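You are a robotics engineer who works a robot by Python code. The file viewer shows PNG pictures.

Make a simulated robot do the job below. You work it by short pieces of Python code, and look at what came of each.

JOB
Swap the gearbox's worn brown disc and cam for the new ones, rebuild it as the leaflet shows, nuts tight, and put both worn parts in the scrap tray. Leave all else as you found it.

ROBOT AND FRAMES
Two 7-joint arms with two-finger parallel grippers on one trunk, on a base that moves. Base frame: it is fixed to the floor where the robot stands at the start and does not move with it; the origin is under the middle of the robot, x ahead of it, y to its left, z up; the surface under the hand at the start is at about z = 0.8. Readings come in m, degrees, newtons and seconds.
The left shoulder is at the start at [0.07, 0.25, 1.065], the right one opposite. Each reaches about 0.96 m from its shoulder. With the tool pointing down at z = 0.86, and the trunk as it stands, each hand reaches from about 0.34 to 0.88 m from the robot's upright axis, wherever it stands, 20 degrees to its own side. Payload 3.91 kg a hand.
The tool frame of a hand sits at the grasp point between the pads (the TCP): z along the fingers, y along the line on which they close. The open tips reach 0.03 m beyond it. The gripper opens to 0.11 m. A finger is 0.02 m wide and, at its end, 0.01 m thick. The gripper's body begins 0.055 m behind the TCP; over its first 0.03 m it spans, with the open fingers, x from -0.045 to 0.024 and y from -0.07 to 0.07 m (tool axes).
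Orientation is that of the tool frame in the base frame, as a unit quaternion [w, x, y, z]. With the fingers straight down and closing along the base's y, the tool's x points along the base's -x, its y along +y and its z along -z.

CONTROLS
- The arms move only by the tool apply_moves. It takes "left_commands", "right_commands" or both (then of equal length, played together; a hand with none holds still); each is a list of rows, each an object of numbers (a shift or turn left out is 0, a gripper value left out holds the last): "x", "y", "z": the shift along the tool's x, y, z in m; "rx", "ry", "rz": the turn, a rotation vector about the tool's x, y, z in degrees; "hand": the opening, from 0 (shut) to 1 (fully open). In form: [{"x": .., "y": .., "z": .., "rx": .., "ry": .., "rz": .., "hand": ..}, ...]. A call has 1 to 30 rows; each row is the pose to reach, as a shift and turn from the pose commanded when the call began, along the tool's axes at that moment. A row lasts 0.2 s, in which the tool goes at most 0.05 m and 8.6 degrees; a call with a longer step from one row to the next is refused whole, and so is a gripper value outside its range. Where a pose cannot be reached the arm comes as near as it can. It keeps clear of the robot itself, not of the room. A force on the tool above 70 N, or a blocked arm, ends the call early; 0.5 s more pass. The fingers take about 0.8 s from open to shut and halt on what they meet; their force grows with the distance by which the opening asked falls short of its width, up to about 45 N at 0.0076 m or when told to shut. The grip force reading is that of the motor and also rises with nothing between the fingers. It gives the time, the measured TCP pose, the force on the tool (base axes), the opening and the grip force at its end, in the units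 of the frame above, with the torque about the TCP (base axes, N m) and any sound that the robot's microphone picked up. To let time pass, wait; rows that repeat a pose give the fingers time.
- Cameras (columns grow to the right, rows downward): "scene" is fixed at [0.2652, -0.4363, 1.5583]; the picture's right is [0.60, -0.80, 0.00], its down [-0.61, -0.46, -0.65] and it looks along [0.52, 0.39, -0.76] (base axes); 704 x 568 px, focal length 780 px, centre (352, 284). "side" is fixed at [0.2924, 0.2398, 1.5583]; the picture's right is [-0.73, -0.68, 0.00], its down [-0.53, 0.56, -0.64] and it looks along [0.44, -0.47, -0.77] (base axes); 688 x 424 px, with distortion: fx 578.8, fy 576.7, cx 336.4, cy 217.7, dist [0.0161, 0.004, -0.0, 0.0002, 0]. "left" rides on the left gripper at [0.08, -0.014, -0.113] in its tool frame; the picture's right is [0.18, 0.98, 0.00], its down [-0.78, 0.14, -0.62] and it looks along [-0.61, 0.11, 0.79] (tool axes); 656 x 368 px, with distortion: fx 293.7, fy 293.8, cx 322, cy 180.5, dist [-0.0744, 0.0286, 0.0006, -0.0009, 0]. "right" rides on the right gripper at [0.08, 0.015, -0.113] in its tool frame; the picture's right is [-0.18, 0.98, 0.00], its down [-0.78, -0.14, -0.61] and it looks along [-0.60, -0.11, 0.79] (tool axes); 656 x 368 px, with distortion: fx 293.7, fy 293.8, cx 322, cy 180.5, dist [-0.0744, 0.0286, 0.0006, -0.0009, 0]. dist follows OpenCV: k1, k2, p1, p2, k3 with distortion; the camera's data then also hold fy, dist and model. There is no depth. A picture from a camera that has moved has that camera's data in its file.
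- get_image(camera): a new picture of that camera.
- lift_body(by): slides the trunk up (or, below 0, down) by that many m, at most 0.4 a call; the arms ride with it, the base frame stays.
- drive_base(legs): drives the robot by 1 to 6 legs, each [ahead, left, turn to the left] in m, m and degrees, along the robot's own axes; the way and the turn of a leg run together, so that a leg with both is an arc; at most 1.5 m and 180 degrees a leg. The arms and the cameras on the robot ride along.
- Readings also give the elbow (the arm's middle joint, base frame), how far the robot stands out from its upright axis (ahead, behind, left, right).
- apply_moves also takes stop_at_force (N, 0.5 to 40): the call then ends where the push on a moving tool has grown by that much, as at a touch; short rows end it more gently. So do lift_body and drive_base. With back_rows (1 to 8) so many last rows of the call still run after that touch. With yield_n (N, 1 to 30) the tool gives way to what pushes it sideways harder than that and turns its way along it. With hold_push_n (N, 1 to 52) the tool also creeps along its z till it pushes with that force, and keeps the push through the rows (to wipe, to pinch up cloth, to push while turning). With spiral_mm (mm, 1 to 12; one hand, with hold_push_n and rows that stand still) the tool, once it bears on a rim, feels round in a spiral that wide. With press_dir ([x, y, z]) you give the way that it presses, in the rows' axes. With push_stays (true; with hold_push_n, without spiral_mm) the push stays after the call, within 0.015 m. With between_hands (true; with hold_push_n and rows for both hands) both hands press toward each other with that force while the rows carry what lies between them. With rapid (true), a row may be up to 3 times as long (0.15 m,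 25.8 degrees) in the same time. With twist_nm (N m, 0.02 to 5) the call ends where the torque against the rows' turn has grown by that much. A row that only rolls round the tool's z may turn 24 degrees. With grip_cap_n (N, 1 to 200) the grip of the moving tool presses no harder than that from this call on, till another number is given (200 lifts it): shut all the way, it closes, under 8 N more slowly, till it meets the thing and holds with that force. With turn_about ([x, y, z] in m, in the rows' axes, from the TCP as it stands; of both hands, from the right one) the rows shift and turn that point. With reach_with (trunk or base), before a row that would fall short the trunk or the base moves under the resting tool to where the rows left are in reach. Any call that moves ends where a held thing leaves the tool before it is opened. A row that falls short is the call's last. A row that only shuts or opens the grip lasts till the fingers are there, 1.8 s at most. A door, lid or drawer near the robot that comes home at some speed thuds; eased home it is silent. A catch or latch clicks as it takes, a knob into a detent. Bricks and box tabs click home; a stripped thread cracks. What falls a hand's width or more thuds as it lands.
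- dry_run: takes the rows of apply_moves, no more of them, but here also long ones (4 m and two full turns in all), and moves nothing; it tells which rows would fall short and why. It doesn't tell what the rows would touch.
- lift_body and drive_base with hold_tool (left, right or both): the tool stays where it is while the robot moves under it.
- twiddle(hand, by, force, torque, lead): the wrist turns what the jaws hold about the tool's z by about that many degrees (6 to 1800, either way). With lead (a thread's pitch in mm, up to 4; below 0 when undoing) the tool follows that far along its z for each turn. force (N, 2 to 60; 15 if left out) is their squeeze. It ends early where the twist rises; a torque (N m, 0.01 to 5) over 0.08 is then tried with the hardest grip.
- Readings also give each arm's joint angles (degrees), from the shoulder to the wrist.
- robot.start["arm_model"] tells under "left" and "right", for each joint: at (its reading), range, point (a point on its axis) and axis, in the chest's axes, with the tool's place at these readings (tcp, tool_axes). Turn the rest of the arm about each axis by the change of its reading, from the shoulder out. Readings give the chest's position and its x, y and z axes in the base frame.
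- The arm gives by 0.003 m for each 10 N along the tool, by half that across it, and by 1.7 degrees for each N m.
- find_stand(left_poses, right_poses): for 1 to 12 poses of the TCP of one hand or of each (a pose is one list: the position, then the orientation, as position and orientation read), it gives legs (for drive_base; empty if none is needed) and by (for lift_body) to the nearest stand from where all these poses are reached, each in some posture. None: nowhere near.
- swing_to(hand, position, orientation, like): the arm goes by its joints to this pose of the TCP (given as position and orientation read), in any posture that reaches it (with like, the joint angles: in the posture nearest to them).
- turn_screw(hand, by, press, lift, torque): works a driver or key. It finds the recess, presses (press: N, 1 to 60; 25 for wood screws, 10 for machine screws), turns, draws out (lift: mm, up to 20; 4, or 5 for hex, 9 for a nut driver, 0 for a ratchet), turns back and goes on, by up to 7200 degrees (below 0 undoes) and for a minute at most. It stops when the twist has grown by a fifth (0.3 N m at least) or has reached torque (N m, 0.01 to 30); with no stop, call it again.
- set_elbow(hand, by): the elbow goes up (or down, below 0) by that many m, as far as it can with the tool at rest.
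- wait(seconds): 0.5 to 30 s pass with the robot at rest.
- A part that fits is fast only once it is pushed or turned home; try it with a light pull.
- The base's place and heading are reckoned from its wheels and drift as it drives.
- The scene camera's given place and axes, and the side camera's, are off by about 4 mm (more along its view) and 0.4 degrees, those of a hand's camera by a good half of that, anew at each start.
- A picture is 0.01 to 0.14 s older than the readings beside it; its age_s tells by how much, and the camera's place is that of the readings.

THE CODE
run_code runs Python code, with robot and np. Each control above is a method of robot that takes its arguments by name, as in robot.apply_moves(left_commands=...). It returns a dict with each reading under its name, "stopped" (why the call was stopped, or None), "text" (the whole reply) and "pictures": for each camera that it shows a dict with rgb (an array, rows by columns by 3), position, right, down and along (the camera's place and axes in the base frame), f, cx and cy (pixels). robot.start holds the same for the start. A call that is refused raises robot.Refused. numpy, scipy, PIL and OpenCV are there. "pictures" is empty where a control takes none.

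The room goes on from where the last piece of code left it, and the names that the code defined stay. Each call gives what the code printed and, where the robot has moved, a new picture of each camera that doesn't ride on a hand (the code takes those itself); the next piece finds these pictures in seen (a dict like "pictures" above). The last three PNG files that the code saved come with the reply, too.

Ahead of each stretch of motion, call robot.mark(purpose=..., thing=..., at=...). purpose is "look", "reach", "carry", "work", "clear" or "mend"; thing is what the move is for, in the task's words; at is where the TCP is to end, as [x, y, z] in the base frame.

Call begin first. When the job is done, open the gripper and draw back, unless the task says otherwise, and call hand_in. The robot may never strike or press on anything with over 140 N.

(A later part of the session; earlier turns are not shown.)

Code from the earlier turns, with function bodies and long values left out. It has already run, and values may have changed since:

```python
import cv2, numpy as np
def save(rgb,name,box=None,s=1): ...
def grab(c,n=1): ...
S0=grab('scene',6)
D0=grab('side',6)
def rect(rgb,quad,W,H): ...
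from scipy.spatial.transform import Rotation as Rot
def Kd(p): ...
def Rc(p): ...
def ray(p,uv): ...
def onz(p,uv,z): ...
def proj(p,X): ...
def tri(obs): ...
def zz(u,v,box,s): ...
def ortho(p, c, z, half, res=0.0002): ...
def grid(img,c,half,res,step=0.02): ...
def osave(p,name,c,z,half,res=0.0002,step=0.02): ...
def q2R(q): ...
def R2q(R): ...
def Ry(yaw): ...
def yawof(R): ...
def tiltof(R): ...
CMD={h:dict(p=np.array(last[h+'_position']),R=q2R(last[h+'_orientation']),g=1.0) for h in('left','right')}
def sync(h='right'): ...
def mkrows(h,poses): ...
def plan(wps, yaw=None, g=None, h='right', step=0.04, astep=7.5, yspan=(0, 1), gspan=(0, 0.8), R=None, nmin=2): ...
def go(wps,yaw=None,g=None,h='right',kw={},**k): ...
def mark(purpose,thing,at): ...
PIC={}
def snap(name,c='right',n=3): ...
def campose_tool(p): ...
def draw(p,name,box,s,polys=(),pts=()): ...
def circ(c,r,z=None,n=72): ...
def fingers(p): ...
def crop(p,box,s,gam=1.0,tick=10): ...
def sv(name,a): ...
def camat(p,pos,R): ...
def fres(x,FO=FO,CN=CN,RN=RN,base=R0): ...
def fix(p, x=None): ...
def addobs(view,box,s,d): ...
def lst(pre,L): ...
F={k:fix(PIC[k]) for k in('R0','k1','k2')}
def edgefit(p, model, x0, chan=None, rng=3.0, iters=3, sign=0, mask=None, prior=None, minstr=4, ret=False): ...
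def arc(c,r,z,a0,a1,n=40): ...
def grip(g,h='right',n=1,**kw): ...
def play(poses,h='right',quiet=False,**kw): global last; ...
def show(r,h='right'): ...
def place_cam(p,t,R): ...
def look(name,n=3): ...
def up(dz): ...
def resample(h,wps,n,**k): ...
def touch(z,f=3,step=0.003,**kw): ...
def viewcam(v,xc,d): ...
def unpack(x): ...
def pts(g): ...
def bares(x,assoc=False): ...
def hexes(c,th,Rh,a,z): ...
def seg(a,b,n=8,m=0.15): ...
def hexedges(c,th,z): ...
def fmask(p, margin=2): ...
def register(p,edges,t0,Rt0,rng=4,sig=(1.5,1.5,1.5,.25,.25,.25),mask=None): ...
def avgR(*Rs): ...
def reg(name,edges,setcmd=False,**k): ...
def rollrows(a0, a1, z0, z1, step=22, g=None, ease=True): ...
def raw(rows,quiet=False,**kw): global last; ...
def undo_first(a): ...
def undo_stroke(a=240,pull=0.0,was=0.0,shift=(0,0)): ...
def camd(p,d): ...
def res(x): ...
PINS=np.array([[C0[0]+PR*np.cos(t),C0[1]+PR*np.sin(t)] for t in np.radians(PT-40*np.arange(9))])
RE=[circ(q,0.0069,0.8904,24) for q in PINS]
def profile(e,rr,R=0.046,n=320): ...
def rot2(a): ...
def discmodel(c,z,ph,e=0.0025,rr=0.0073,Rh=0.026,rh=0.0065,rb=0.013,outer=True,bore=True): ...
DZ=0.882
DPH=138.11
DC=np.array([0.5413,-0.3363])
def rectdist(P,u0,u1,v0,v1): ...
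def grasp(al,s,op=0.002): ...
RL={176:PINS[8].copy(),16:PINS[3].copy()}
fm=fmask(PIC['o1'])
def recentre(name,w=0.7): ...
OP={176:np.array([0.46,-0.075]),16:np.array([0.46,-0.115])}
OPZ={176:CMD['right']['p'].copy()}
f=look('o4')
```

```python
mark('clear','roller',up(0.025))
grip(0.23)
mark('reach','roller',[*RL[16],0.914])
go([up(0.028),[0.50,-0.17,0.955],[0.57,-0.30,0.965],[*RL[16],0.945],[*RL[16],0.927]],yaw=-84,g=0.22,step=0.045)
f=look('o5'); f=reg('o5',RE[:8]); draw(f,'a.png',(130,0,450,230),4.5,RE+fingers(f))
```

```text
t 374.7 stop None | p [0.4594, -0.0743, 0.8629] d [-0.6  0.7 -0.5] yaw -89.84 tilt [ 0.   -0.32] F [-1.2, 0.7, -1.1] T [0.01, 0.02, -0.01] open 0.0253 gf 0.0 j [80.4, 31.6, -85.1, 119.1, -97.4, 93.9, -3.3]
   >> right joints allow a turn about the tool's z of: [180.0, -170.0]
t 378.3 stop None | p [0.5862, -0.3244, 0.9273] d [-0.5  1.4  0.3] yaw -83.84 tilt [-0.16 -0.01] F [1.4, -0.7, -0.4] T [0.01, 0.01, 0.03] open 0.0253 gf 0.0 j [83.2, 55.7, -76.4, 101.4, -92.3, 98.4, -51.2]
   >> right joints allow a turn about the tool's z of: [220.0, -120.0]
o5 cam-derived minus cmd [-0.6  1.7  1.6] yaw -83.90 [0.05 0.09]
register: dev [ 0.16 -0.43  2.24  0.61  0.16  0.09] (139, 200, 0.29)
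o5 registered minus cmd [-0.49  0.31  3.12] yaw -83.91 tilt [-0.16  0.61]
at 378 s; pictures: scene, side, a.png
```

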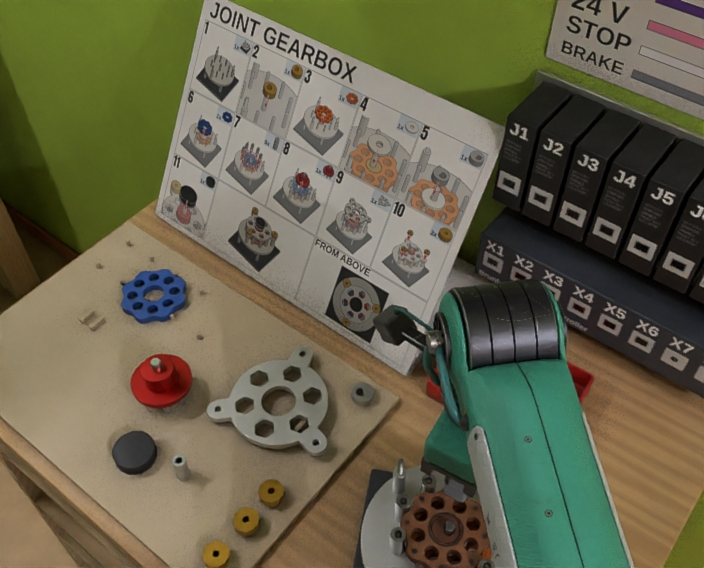

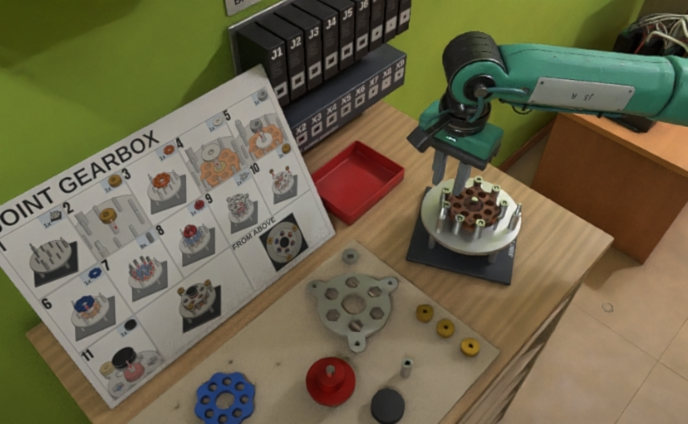

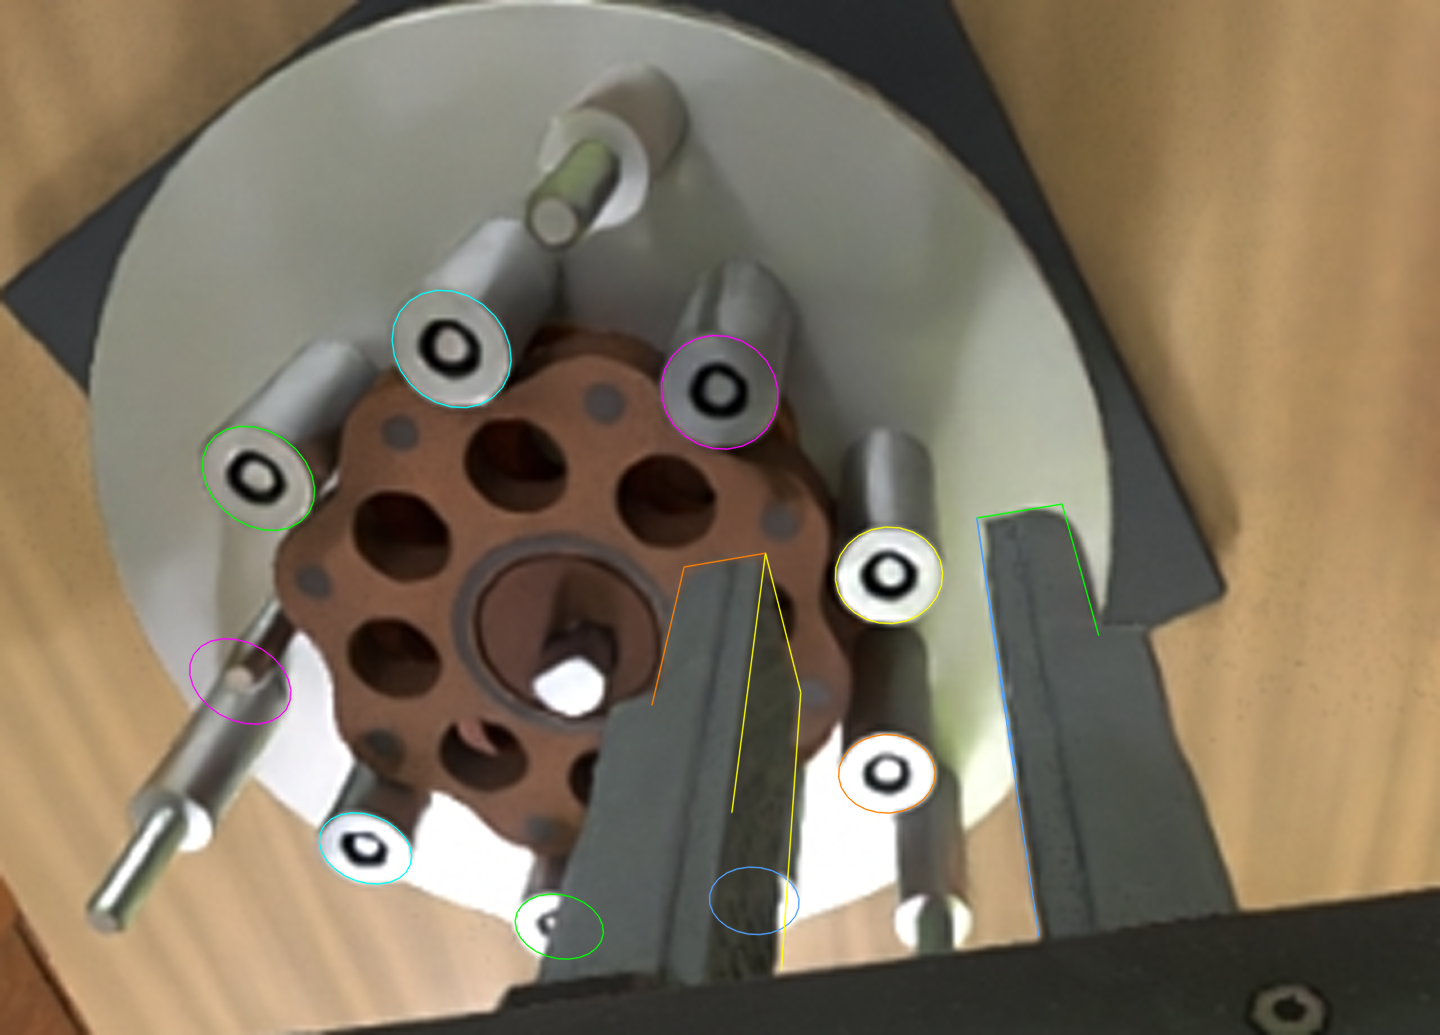

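```python
recentre('o5')
r=go([[*RL[16],0.921],[*RL[16],0.914]],step=0.005,kw=dict(stop_at_force=4))
grip(0.0,grip_cap_n=20)
f=look('o6'); f=reg('o6',RE[:8]); draw(f,'a.png',(130,0,450,230),4,RE)
mark('carry','roller',[*OP[16],0.862])
r=go([up(0.036)],step=0.005,kw=dict(stop_at_force=12))
RE7=[RE[i] for i in(0,1,2,4,5,6,7)]
f=look('o7'); f=reg('o7',RE7); draw(f,'b.png',(130,0,450,230),4)
if not r['stopped']:
    go([up(0.026),[0.545,-0.27,0.985],[0.475,-0.145,0.93],[*OP[16],0.885],[*OP[16],0.869]],yaw=-90,step=0.04)
    r=touch(0.852,f=2.5); OPZ[16]=CMD['right']['p'].copy(); print(OPZ)
    f=look('o8'); draw(f,'c.png',(200,0,520,230),3)
```

```text
t 379.6 stop None | p [0.5873, -0.3245, 0.9107] d [ 0.6  1.3 -3.3] yaw -83.84 tilt [-0.16 -0.01] F [1.0, 1.1, 2.0] T [0.01, 0.05, 0.0] open 0.0254 gf 0.0 j [81.8, 55.8, -76.9, 101.3, -93.4, 96.9, -51.4]
   >> right joints allow a turn about the tool's z of: [220.0, -120.0]
t 381.2 stop None | p [0.5878, -0.3241, 0.911] d [ 1.1  1.7 -3. ] yaw -83.84 tilt [ 0.17 -0.15] F [1.0, 0.5, 1.1] T [0.04, 0.01, 0.01] open 0.0122 gf 15.6 j [81.7, 55.8, -76.9, 101.6, -93.6, 96.9, -51.2]
   >> right joints allow a turn about the tool's z of: [220.0, -120.0]
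o6 cam-derived minus cmd [-0.3 -0.6 -2. ] yaw -83.82 [ 0.   -0.09]
register: dev [-0.25  0.01  1.07  0.18  0.07  0.12] (125, 200, 0.3)
o6 registered minus cmd [-0.26  0.1  -0.32] yaw -83.88 tilt [-0.07  0.18]
t 383.9 stop None | p [0.5863, -0.3237, 0.9483] d [-0.4  2.1 -1.7] yaw -83.84 tilt [0.16 0.01] F [0.1, 0.8, -0.1] T [0.02, 0.02, 0.02] open 0.0122 gf 17.5 j [84.6, 55.5, -75.2, 101.1, -91.2, 100.6, -51.1]
   >> right joints allow a turn about the tool's z of: [220.0, -120.0]
o7 cam-derived minus cmd [-0.8  0.3 -2. ] yaw -83.71 [0.1  0.06]
register: dev [-0.06 -0.41  1.5   0.3  -0.05  0.27] (115, 175, 0.28)
o7 registered minus cmd [-0.75  0.1   0.54] yaw -83.73 tilt [0.05 0.3 ]
t 386.8 stop None | p [0.4601, -0.1145, 0.8661] d [ 0.1  0.5 -2.9] yaw -89.84 tilt [0.24 0.08] F [0.0, -0.7, -0.4] T [-0.01, -0.02, 0.03] open 0.0122 gf 17.9 j [79.8, 37.9, -84.1, 121.7, -97.4, 93.6, -7.1]
   >> right joints allow a turn about the tool's z of: [180.0, -160.0]
t 388.1 stop stopped in row 4 (right hand): the force on the tool changed by as much as was asked; the commanded pose now lies on the row's line, as far along as the tool got | p [0.4603, -0.1144, 0.8606] d [ 0.3  0.6 -0.8] yaw -89.84 tilt [0.24 0.08] F [0.6, -1.3, -0.1] T [-0.01, 0.02, 0.03] open 0.0122 gf 17.6 j [79.4, 37.9, -84.4, 121.6, -97.9, 93.4, -7.2]
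   >> right joints allow a turn about the tool's z of: [180.0, -160.0] / stopped in row 4 (right hand): the force on the tool changed by as much as was asked; the commanded pose now lies on the row's line, as far along as the tool got
{176: array([ 0.46  , -0.075 ,  0.8634]), 16: array([ 0.46  , -0.115 ,  0.8614])}
o8 cam-derived minus cmd [1.6 0.8 0.2] yaw -89.74 [0.26 0.19]
at 388 s; pictures: scene, side, a.png, b.png, c.png
```

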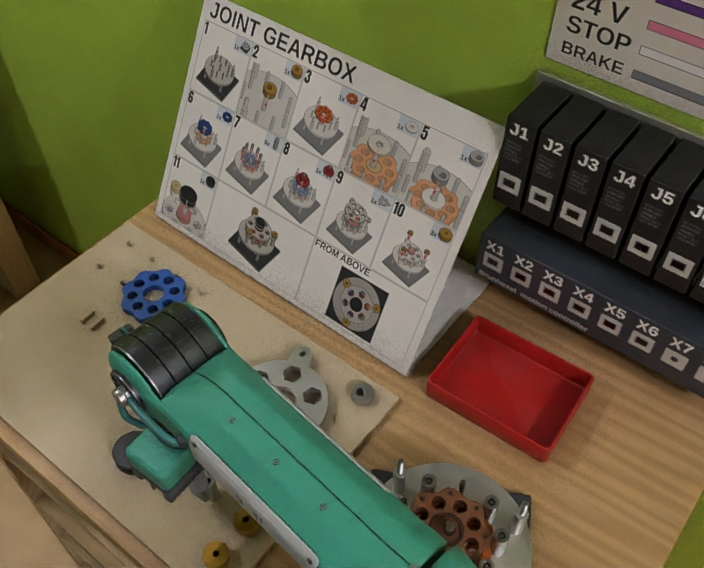

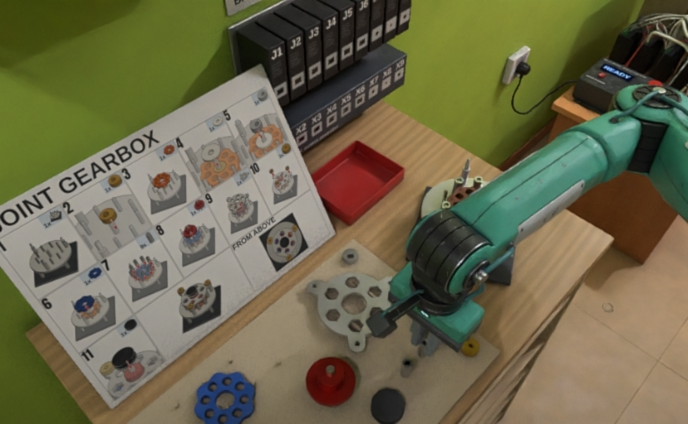

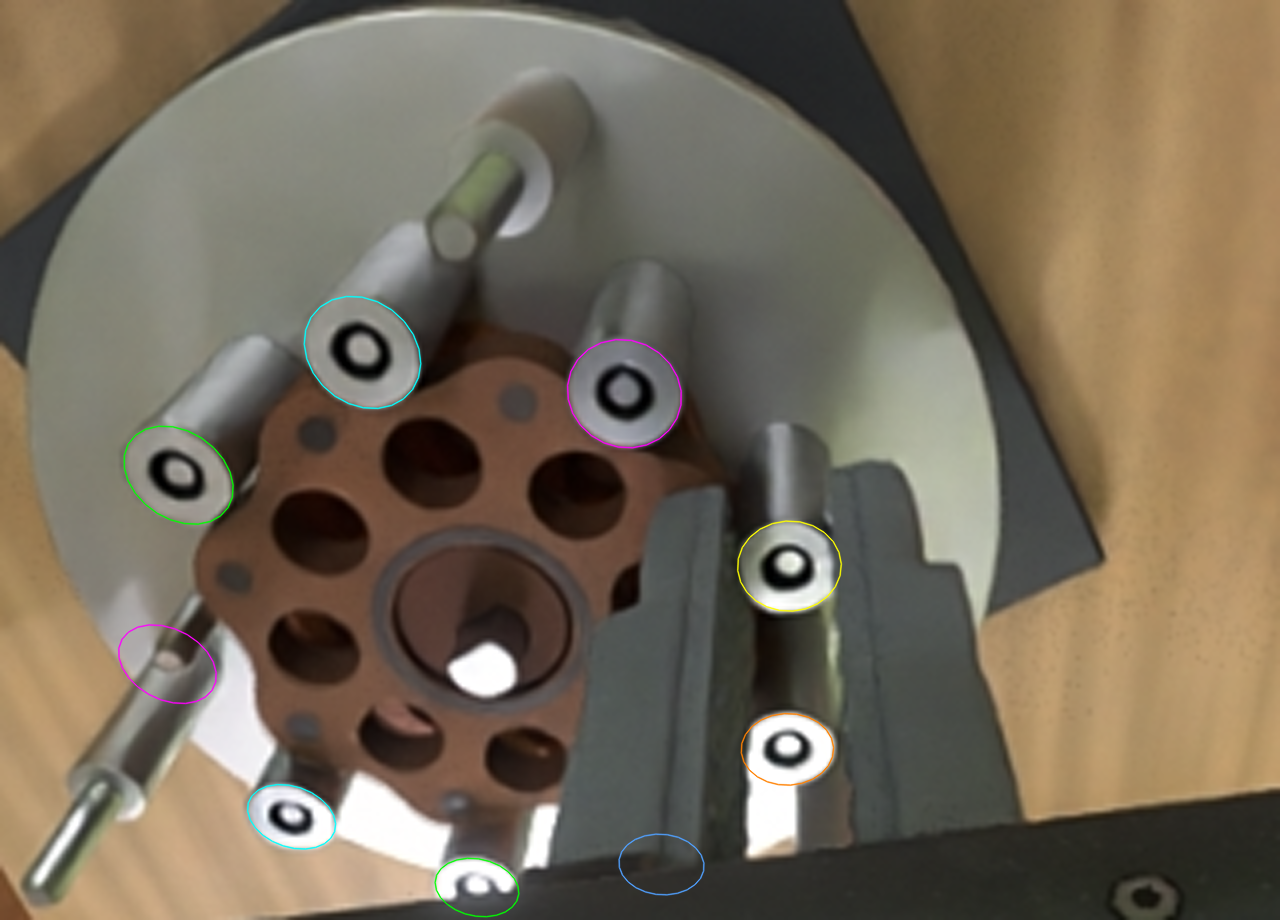

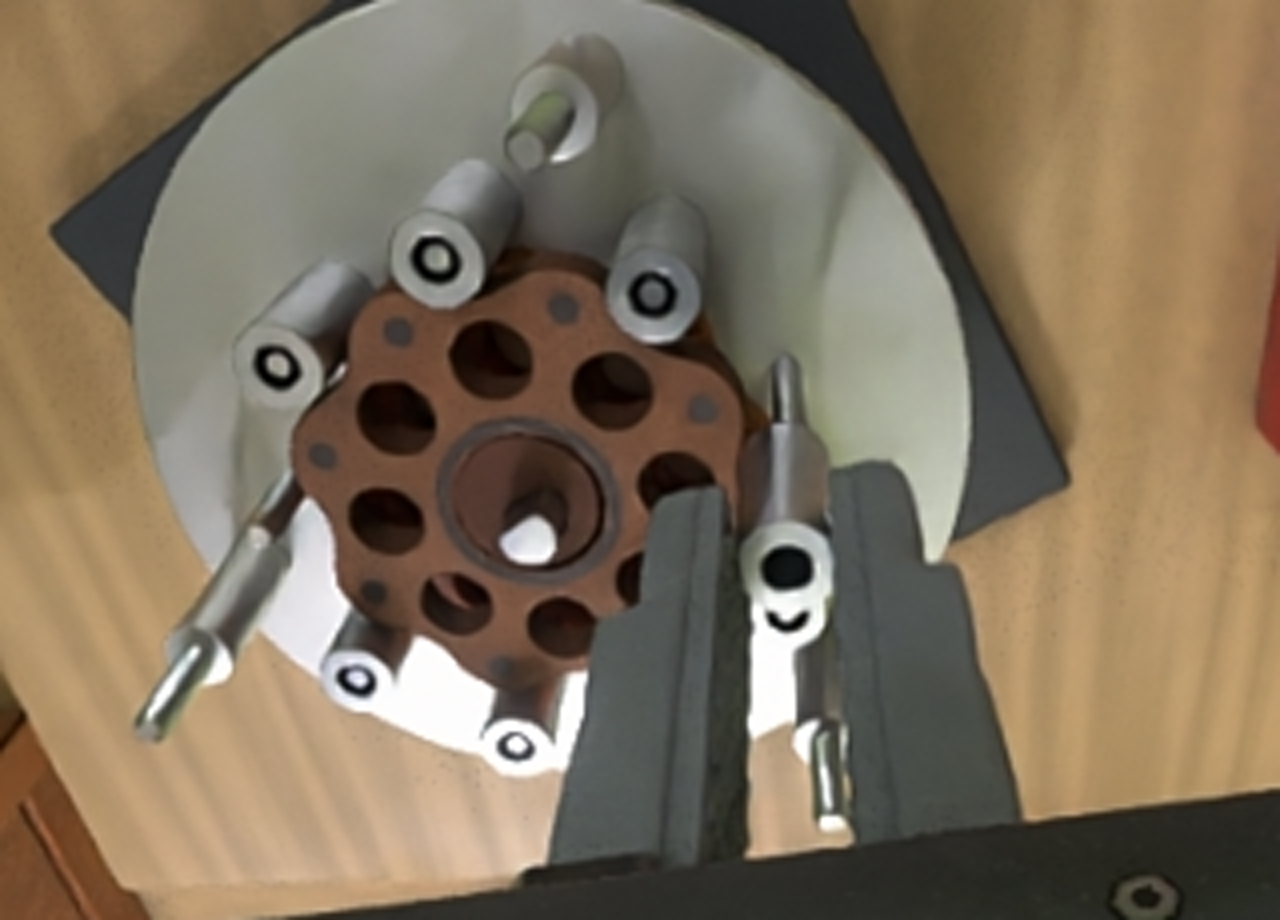

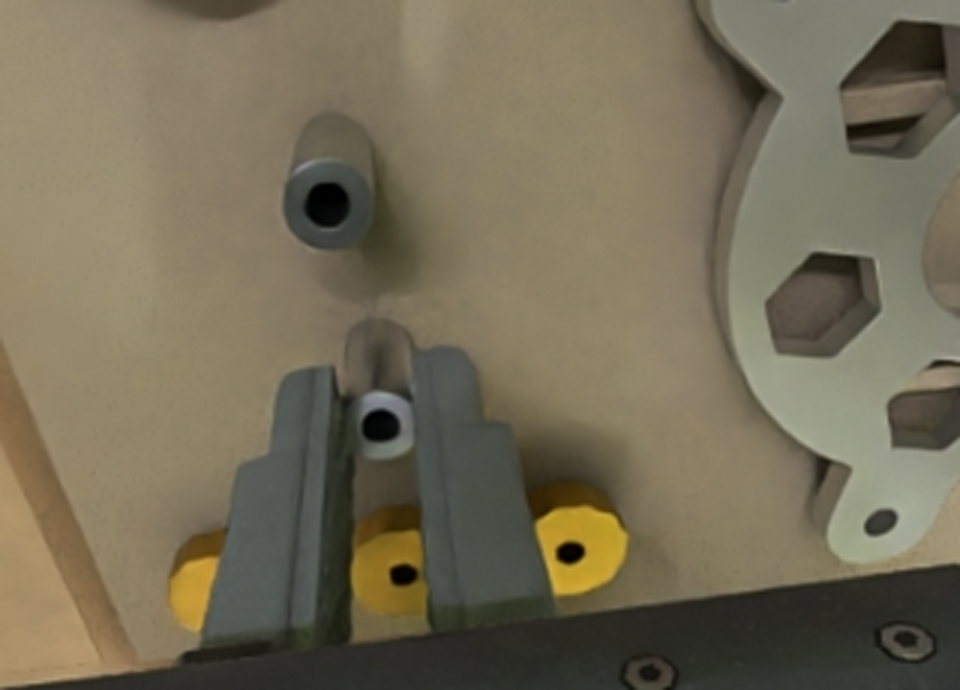

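```python
AL,SS=6.0,0.0205
a,b_,d,dp=grasp(AL,SS,0.002); print(a,b_,np.sort(d)[:4])
GU=(a[0]+b_[0])/2; DG=DC+rot2(AL)@[GU,SS]; print(DG)
_plan=plan
def plan(wps,yaw=None,g=None,h='right',gspan=(0,0.8),**k):
    # the opening changes in one step (small last steps are ignored by the gripper)
    ps=_plan(wps,yaw,None,h,**k)
    if g is None: return ps
    i0=int(gspan[0]*len(ps))
    return [(p,R,g if i>=i0 else None) for i,(p,R,_) in enumerate(ps)]
mark('clear','roller',up(0.025))
grip(0.23)
mark('reach','worn disc',[*DG,0.904])
go([up(0.028),[0.485,-0.18,0.955],[0.53,-0.29,0.962],[*DG,0.945],[*DG,0.924]],yaw=AL-90,g=0.735,gspan=(0.3,1),step=0.045)
f=look('w1'); f=reg('w1',RE7)
def foot(f,z):
    o=f['open']/2; out=[]
    for s_ in(-1,1):
        L=np.array([[.01,s_*o,0],[.01,s_*(o+.01),0],[-.01,s_*(o+.01),0],[-.01,s_*o,0],[.01,s_*o,0]])@f['tR'].T+f['tp']; L[:,2]=z; out.append(L)
    return out
draw(f,'a.png',(170,20,490,230),4.5,foot(f,0.89)+discmodel(DC,DZ,DPH,0.0024,0.0075,0.0256,0.0066)+[circ(PINS[i],0.0029,0.89) for i in(3,8)])
```

```text
[0.0392 0.0108] [-0.0381  0.0126] [0.0045 0.0049 0.0088 0.0101]
[ 0.5397 -0.3159]
t 388.8 stop None | p [0.46, -0.1144, 0.8602] d [ 0.   0.6 -1.2] yaw -89.84 tilt [0.08 0.08] F [-0.4, -0.7, -0.5] T [0.02, 0.02, 0.03] open 0.0253 gf 0.0 j [79.3, 37.8, -84.4, 121.6, -98.0, 93.4, -7.1]
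   >> right joints allow a turn about the tool's z of: [180.0, -160.0]
t 391.1 stop None | p [0.5396, -0.3154, 0.9229] d [-0.1  0.5 -1.1] yaw -83.84 tilt [ 0.09 -0.08] F [0.3, 0.4, -0.6] T [0.03, -0.03, -0.01] open 0.081 gf 0.1 j [81.8, 59.7, -76.0, 110.7, -91.7, 97.7, -45.9]
   >> right joints allow a turn about the tool's z of: [210.0, -120.0]
w1 cam-derived minus cmd [-1.2  0.5 -0.7] yaw -83.82 [0.18 0.07]
register: dev [ 0.18 -1.07  2.    0.41 -0.4   0.44] (122, 175, 0.24)
w1 registered minus cmd [-0.54 -1.04  1.66] yaw -83.56 tilt [0.4  0.41]
at 391 s; pictures: scene, side, a.png
```

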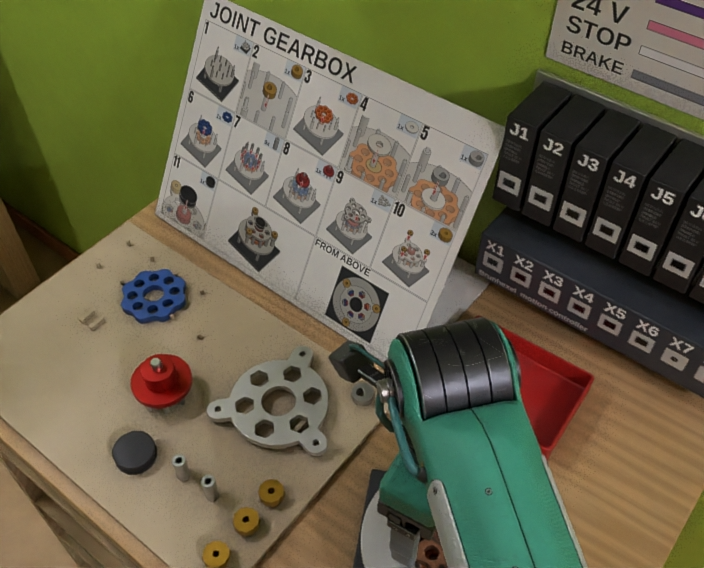

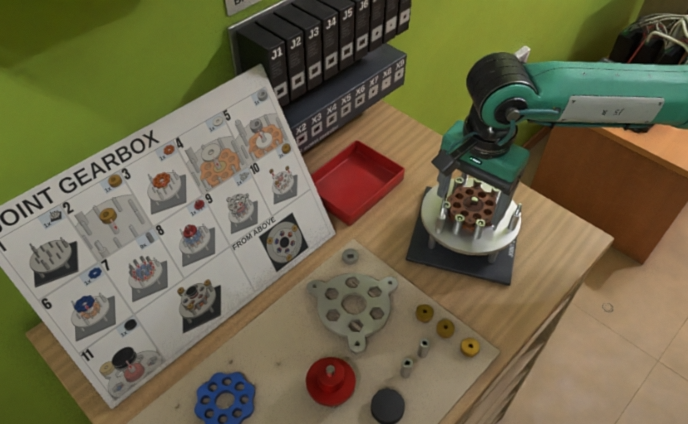

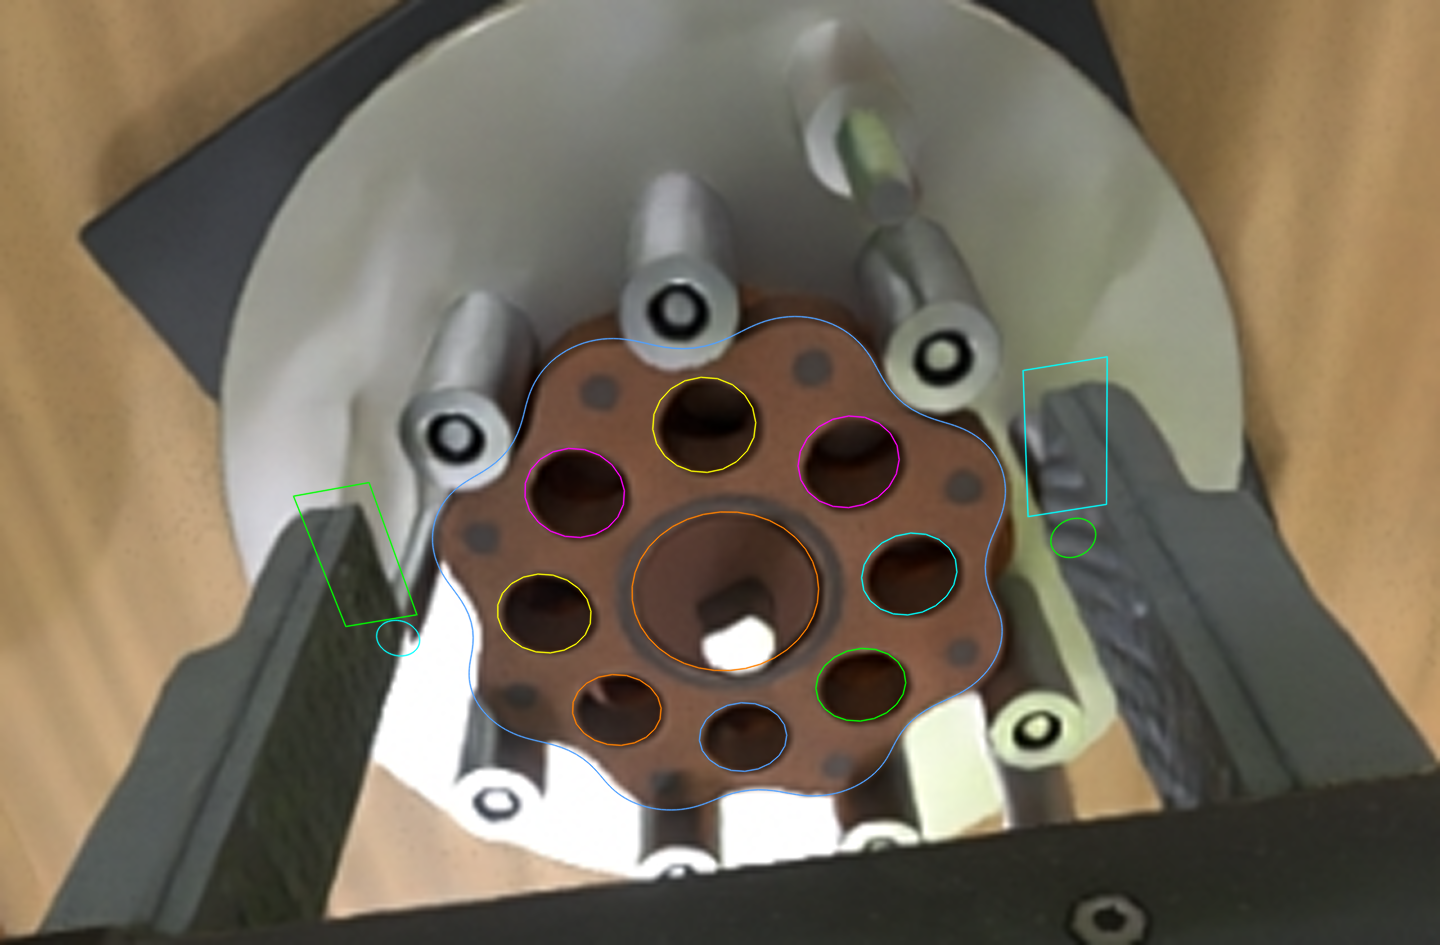

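```python
DH=discmodel(DC,DZ,DPH,Rh=0.0256,rh=0.0066,outer=False,bore=False)
SG=(1.5,1.5,1.5,.1,.1,.15)
f=reg('w1',RE7+DH,sig=SG)
recentre('w1',0.85)
r=go([[*DG,0.921],[*DG,0.904]],step=0.004,kw=dict(stop_at_force=4))
f=look('w2'); f=reg('w2',RE7+DH,sig=SG)
draw(f,'a.png',(170,20,490,230),4.5,foot(f,0.882)+discmodel(DC,DZ,DPH,0.0024,0.0075,0.0256,0.0066)+[circ(PINS[i],0.0029,0.89) for i in(3,8)])
```

```text
register: dev [ 0.27 -1.07  1.3   0.26  0.29  0.16] (284, 343, 0.3)
w1 registered minus cmd [-0.45 -1.04  0.96] yaw -83.84 tilt [-0.29  0.26]
t 392.9 stop None | p [0.5399, -0.3151, 0.9027] d [ 0.2  0.8 -1.3] yaw -83.84 tilt [ 0.17 -0.15] F [0.6, 0.8, -0.5] T [0.0, -0.01, 0.0] open 0.081 gf 0.1 j [79.9, 59.7, -76.8, 110.8, -93.5, 95.8, -45.8]
   >> right joints allow a turn about the tool's z of: [210.0, -120.0]
w2 cam-derived minus cmd [-1.   1.4 -1.1] yaw -83.81 [0.12 0.  ]
register: dev [ 0.42 -0.08  1.29  0.31  0.43  0.01] (225, 343, 0.3)
w2 registered minus cmd [-0.13  0.34  0.75] yaw -83.99 tilt [-0.43  0.31]
at 393 s; pictures: scene, side, a.png
```

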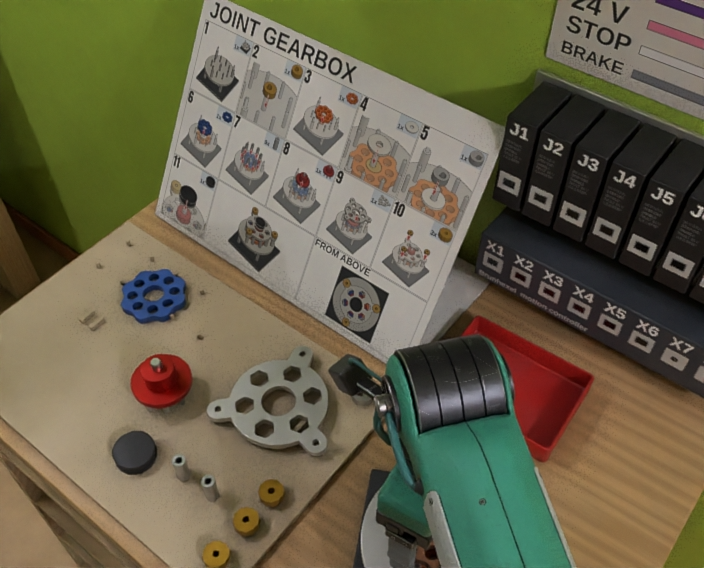

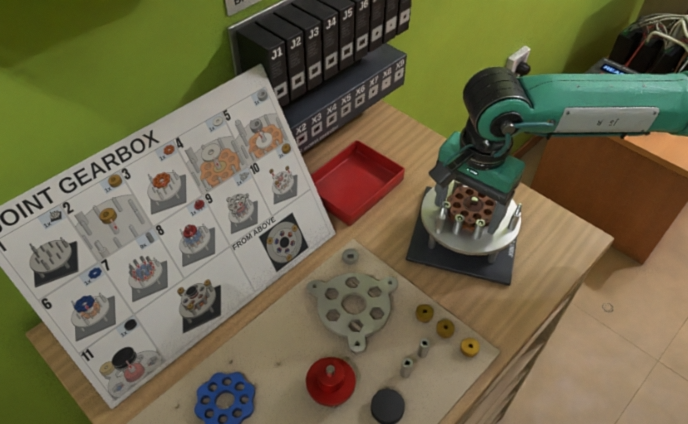

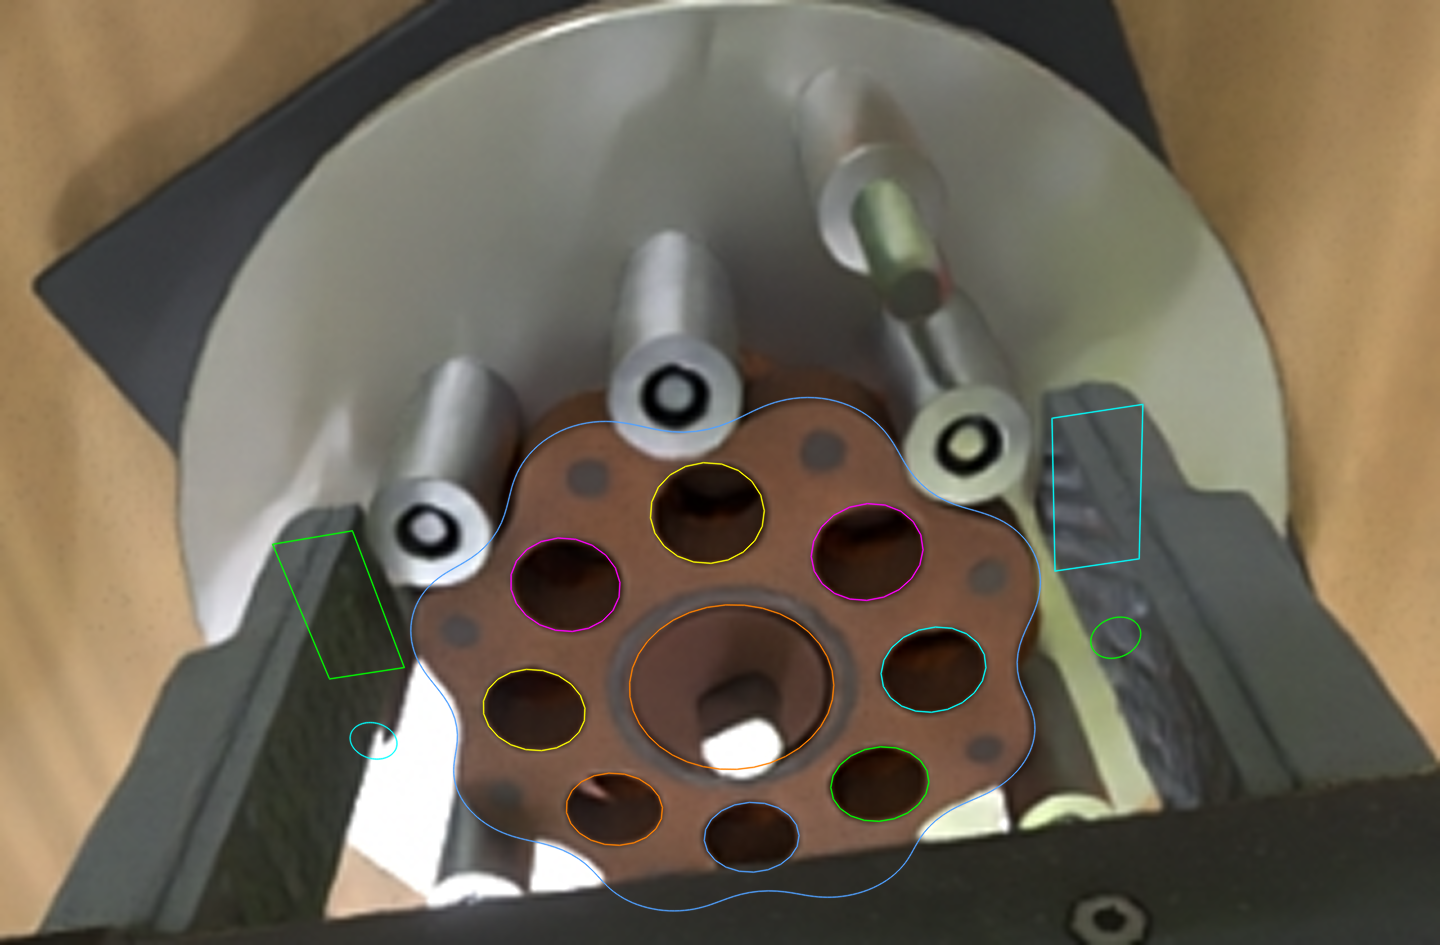

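```python
grip(0.0,grip_cap_n=35)
f=look('w3'); f=reg('w3',RE7,sig=SG)
mark('carry','worn disc',[0.735,-0.295,0.835])
r=go([up(0.024)],step=0.004,kw=dict(stop_at_force=15))
f=look('w4'); draw(f,'a.png',(170,20,490,230),4.5)
S3=grab('scene',3); D4=grab('side',3)
sv('b.png',np.vstack([crop(S0,(415,305,605,470),5),crop(D0,(260,130,450,230),5)]))
```

```text
t 393.5 stop None | p [0.5403, -0.3133, 0.9017] d [ 0.6  2.6 -2.3] yaw -83.84 tilt [ 0.09 -0.08] F [-1.3, 1.6, 0.3] T [0.01, -0.06, -0.03] open 0.0746 gf 25.3 j [79.9, 59.6, -76.8, 110.7, -93.5, 95.8, -45.8]
   >> right joints allow a turn about the tool's z of: [210.0, -120.0]
w3 cam-derived minus cmd [-0.9  1.9 -0.5] yaw -83.80 [ 0.13 -0.09]
register: dev [ 0.55 -0.62  0.75 -0.01  0.01  0.03] (58, 175, 0.19)
w3 registered minus cmd [0.18 0.57 0.08] yaw -83.97 tilt [-0.01 -0.01]
t 395.6 stop None | p [0.5412, -0.3124, 0.9256] d [ 1.5  3.5 -2.4] yaw -83.84 tilt [-0.08 -0.09] F [-0.2, 0.7, -0.1] T [0.02, -0.01, -0.01] open 0.0743 gf 29.6 j [81.8, 59.3, -75.5, 110.5, -91.5, 98.3, -45.7]
   >> right joints allow a turn about the tool's z of: [210.0, -120.0]
w4 cam-derived minus cmd [ 0.4  1.9 -1.6] yaw -83.89 [ 0.13 -0.09]
at 396 s; pictures: scene, side, a.png, b.png
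```

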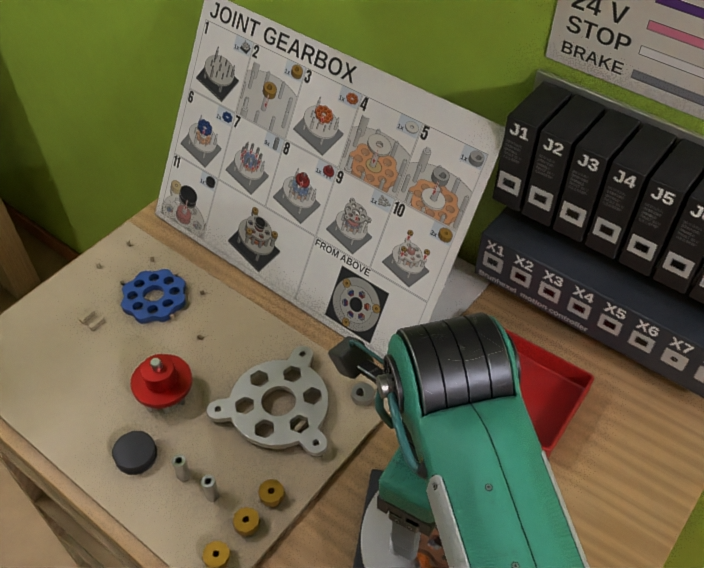

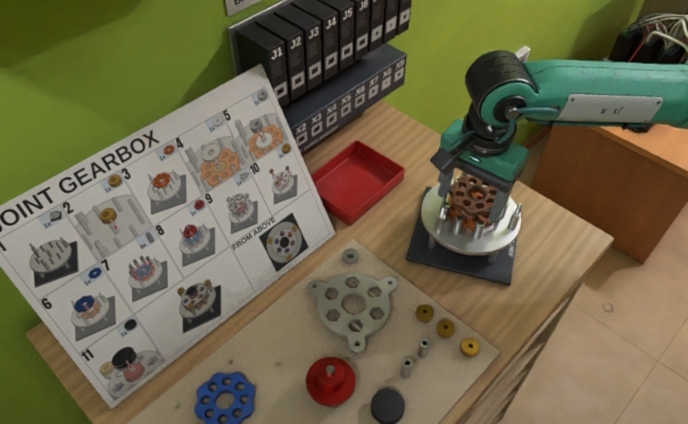

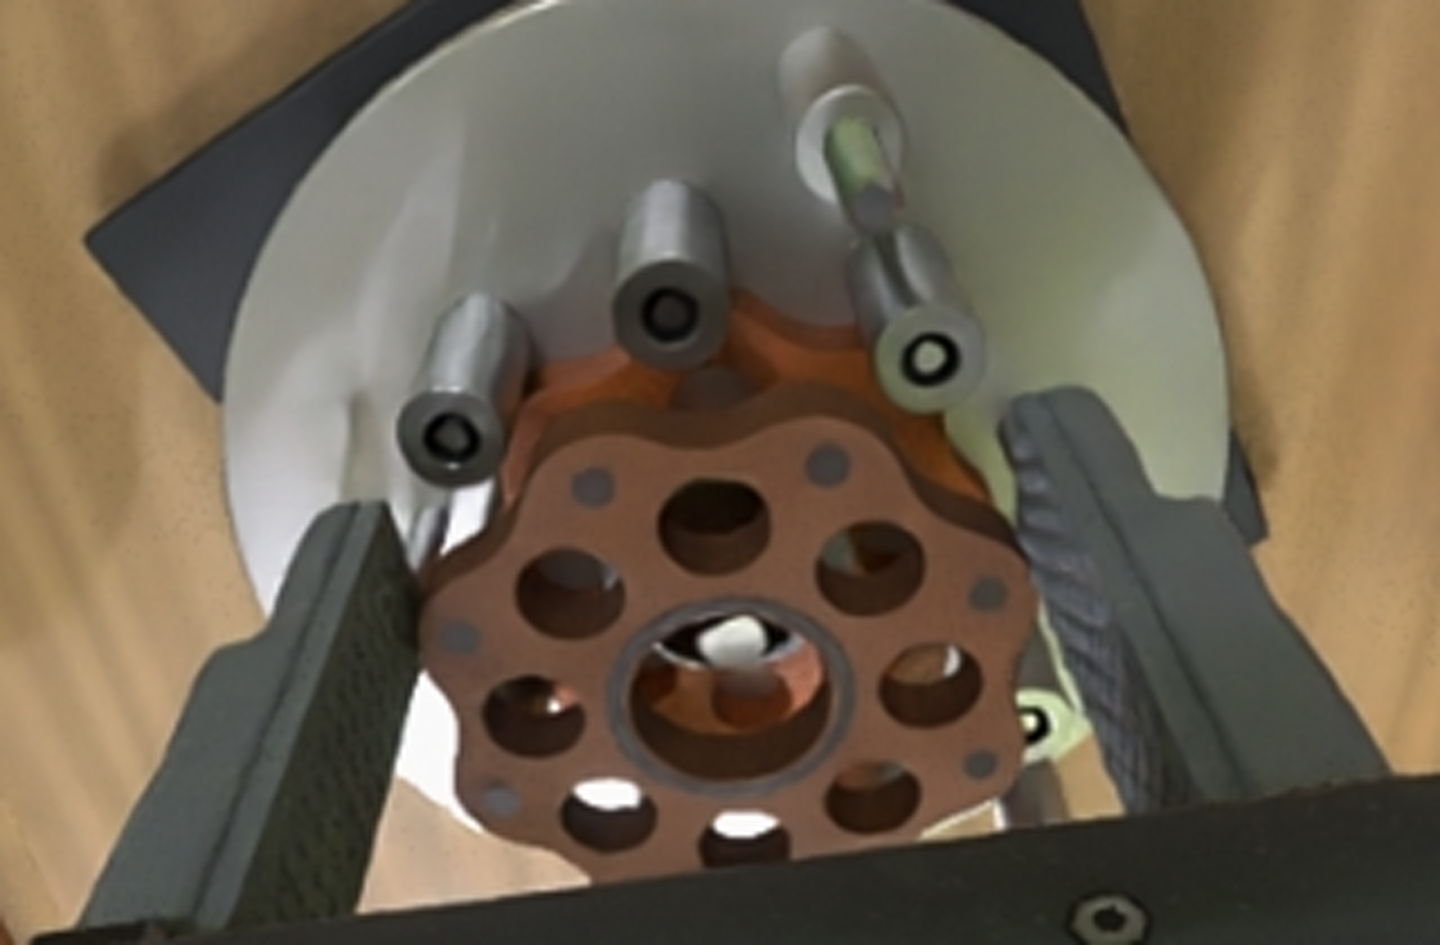

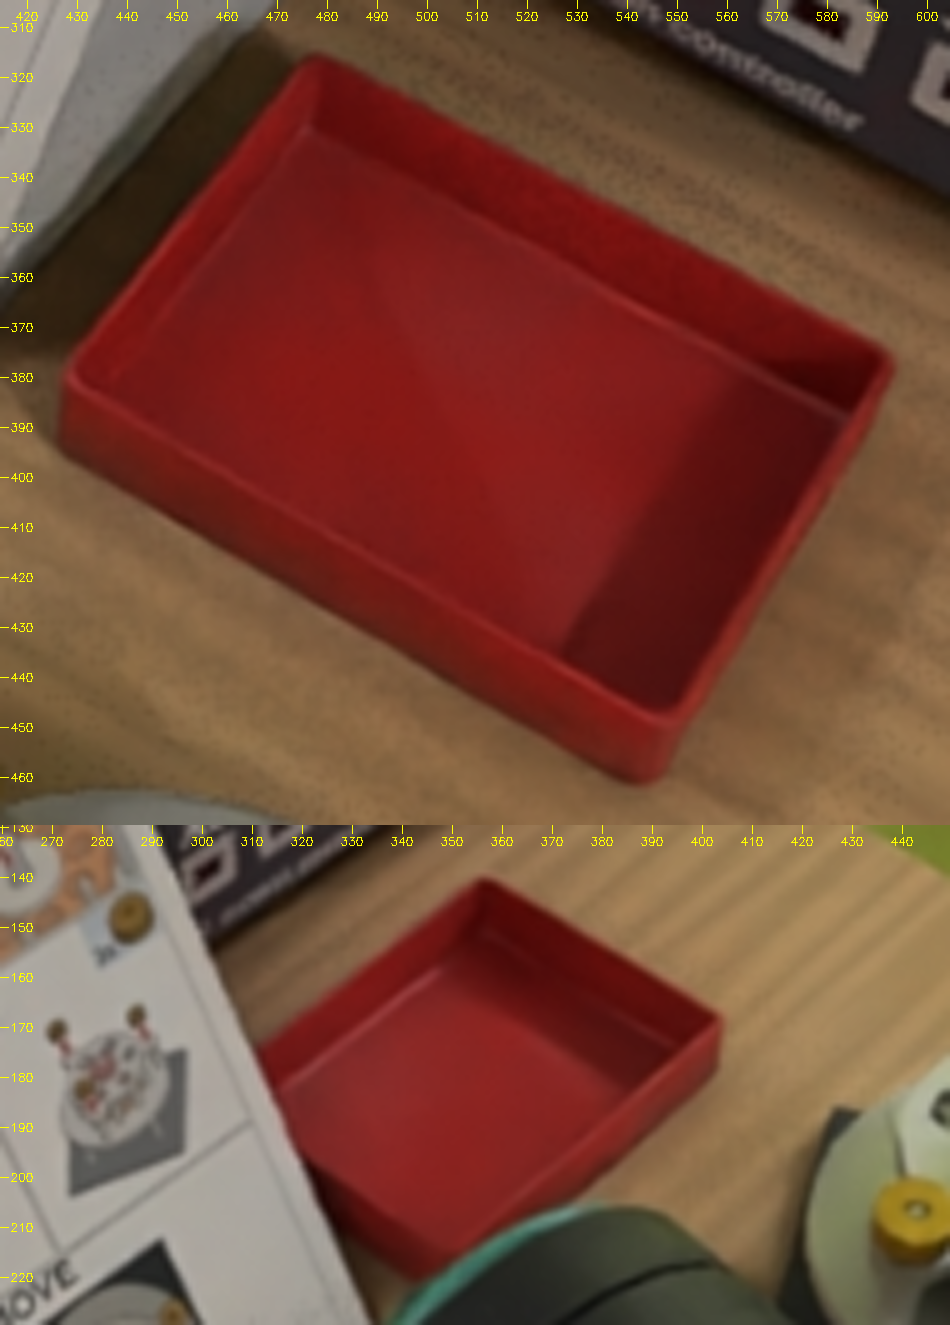

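```python
def holes3(x,Rh=0.0256,rh=0.0066):
    # x: centre xyz (mm), phase, tilts about x and y (deg), in a frame fixed to the tool but turned upright
    Rm=Rot.from_rotvec([x[4],x[5],0],degrees=True).as_matrix()
    return [X@Rm.T+x[:3]*1e-3 for X in discmodel((0,0),0,x[3],Rh=Rh,rh=rh,outer=False,bore=False)]
def toolcam(p): return place_cam(p,np.zeros(3),Ry(0))
for k in('w2','w3','w4'):
    c=toolcam(PIC[k]); x,i=edgefit(c,holes3,[20.5,-0.5,-22.5,DPH+84,0,0],rng=4,iters=4,mask=fmask(PIC[k]),minstr=6); print(k,x,i)
print(tri([(S0,(594,377)),(D0,(356.5,140))]),tri([(S0,(547,450)),(D0,(404.5,168.5))]))
for uv in((427,380),(477,315),(594,377),(547,450)): print(onz(S0,uv,0.834))
for uv in((426,394),(543,463)): print(onz(S0,uv,0.804))
print('leaflet',tri([(S0,(407,376)),(D0,(335,235))]),tri([(S0,(504,126)),(D0,(261,64))]))
```

```text
w2 [ 21.3565  -0.2418 -22.9427 221.482   -0.1849  -0.0406] (156, 168, 0.1)
w3 [ 22.5521  -0.7068 -22.6837 220.4987  -0.3945  -0.2723] (152, 168, 0.1)
w4 [ 22.9179  -0.7307 -22.7596 220.0722  -0.2224  -0.1887] (150, 168, 0.11)
(array([ 0.8105, -0.3651,  0.8291]), [array([-0.4,  0.6]), array([-0.2, -0.4])]) (array([ 0.6973, -0.3655,  0.8318]), [array([-0.2,  0.4]), array([-0.1, -0.2])])
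[ 0.6945 -0.2198  0.834 ]
[ 0.8056 -0.2173  0.834 ]
[ 0.8079 -0.3655  0.834 ]
[ 0.6965 -0.3657  0.834 ]
[ 0.6958 -0.2202  0.804 ]
[ 0.6981 -0.3665  0.804 ]
leaflet (array([ 0.7008, -0.1896,  0.8042]), [array([-0.9,  1.4]), array([-0.7, -0.9])]) (array([ 0.8439, -0.1902,  1.0716]), [array([-1.2,  2.4]), array([-0.9, -1.7])])
at 396 s; pictures: none, as the robot has not moved
```

```python
TD=np.array([0.756-0.023,-0.289])
ps=plan([up(0.03),[0.62,-0.305,0.968],[0.715,-0.291,0.925],[*TD,0.885],[*TD,0.868]],yaw=0,yspan=(0.12,0.8),step=0.035)
print(robot.dry_run(right_commands=mkrows('right',ps))['text'])
mark('carry','worn disc',[*TD,0.838])
r=play(ps)
f=look('w5'); 
tr=np.array([[0.694,-0.22,0.832],[0.806,-0.22,0.832],[0.806,-0.368,0.832],[0.694,-0.368,0.832],[0.694,-0.22,0.832]])
draw(f,'a.png',(100,0,560,240),3.3,[np.vstack([seg(tr[i],tr[i+1],20,0) for i in range(4)])])
```

```text
every row is in reach
t 400.3 stop None | p [0.7333, -0.2847, 0.8669] d [ 0.3  4.3 -1.1] yaw 0.00 tilt [ 0.23 -0.11] F [-0.4, -0.5, -0.2] T [0.0, 0.03, 0.0] open 0.0743 gf 29.9 j [82.5, 35.4, -81.3, 68.0, -97.6, 91.4, -147.9]
   >> right joints allow a turn about the tool's z of: [320.0, -20.0]
w5 cam-derived minus cmd [ 0.3  2.9 -0. ] yaw -0.04 [ 0.12 -0.07]
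at 400 s; pictures: scene, side, a.png
```

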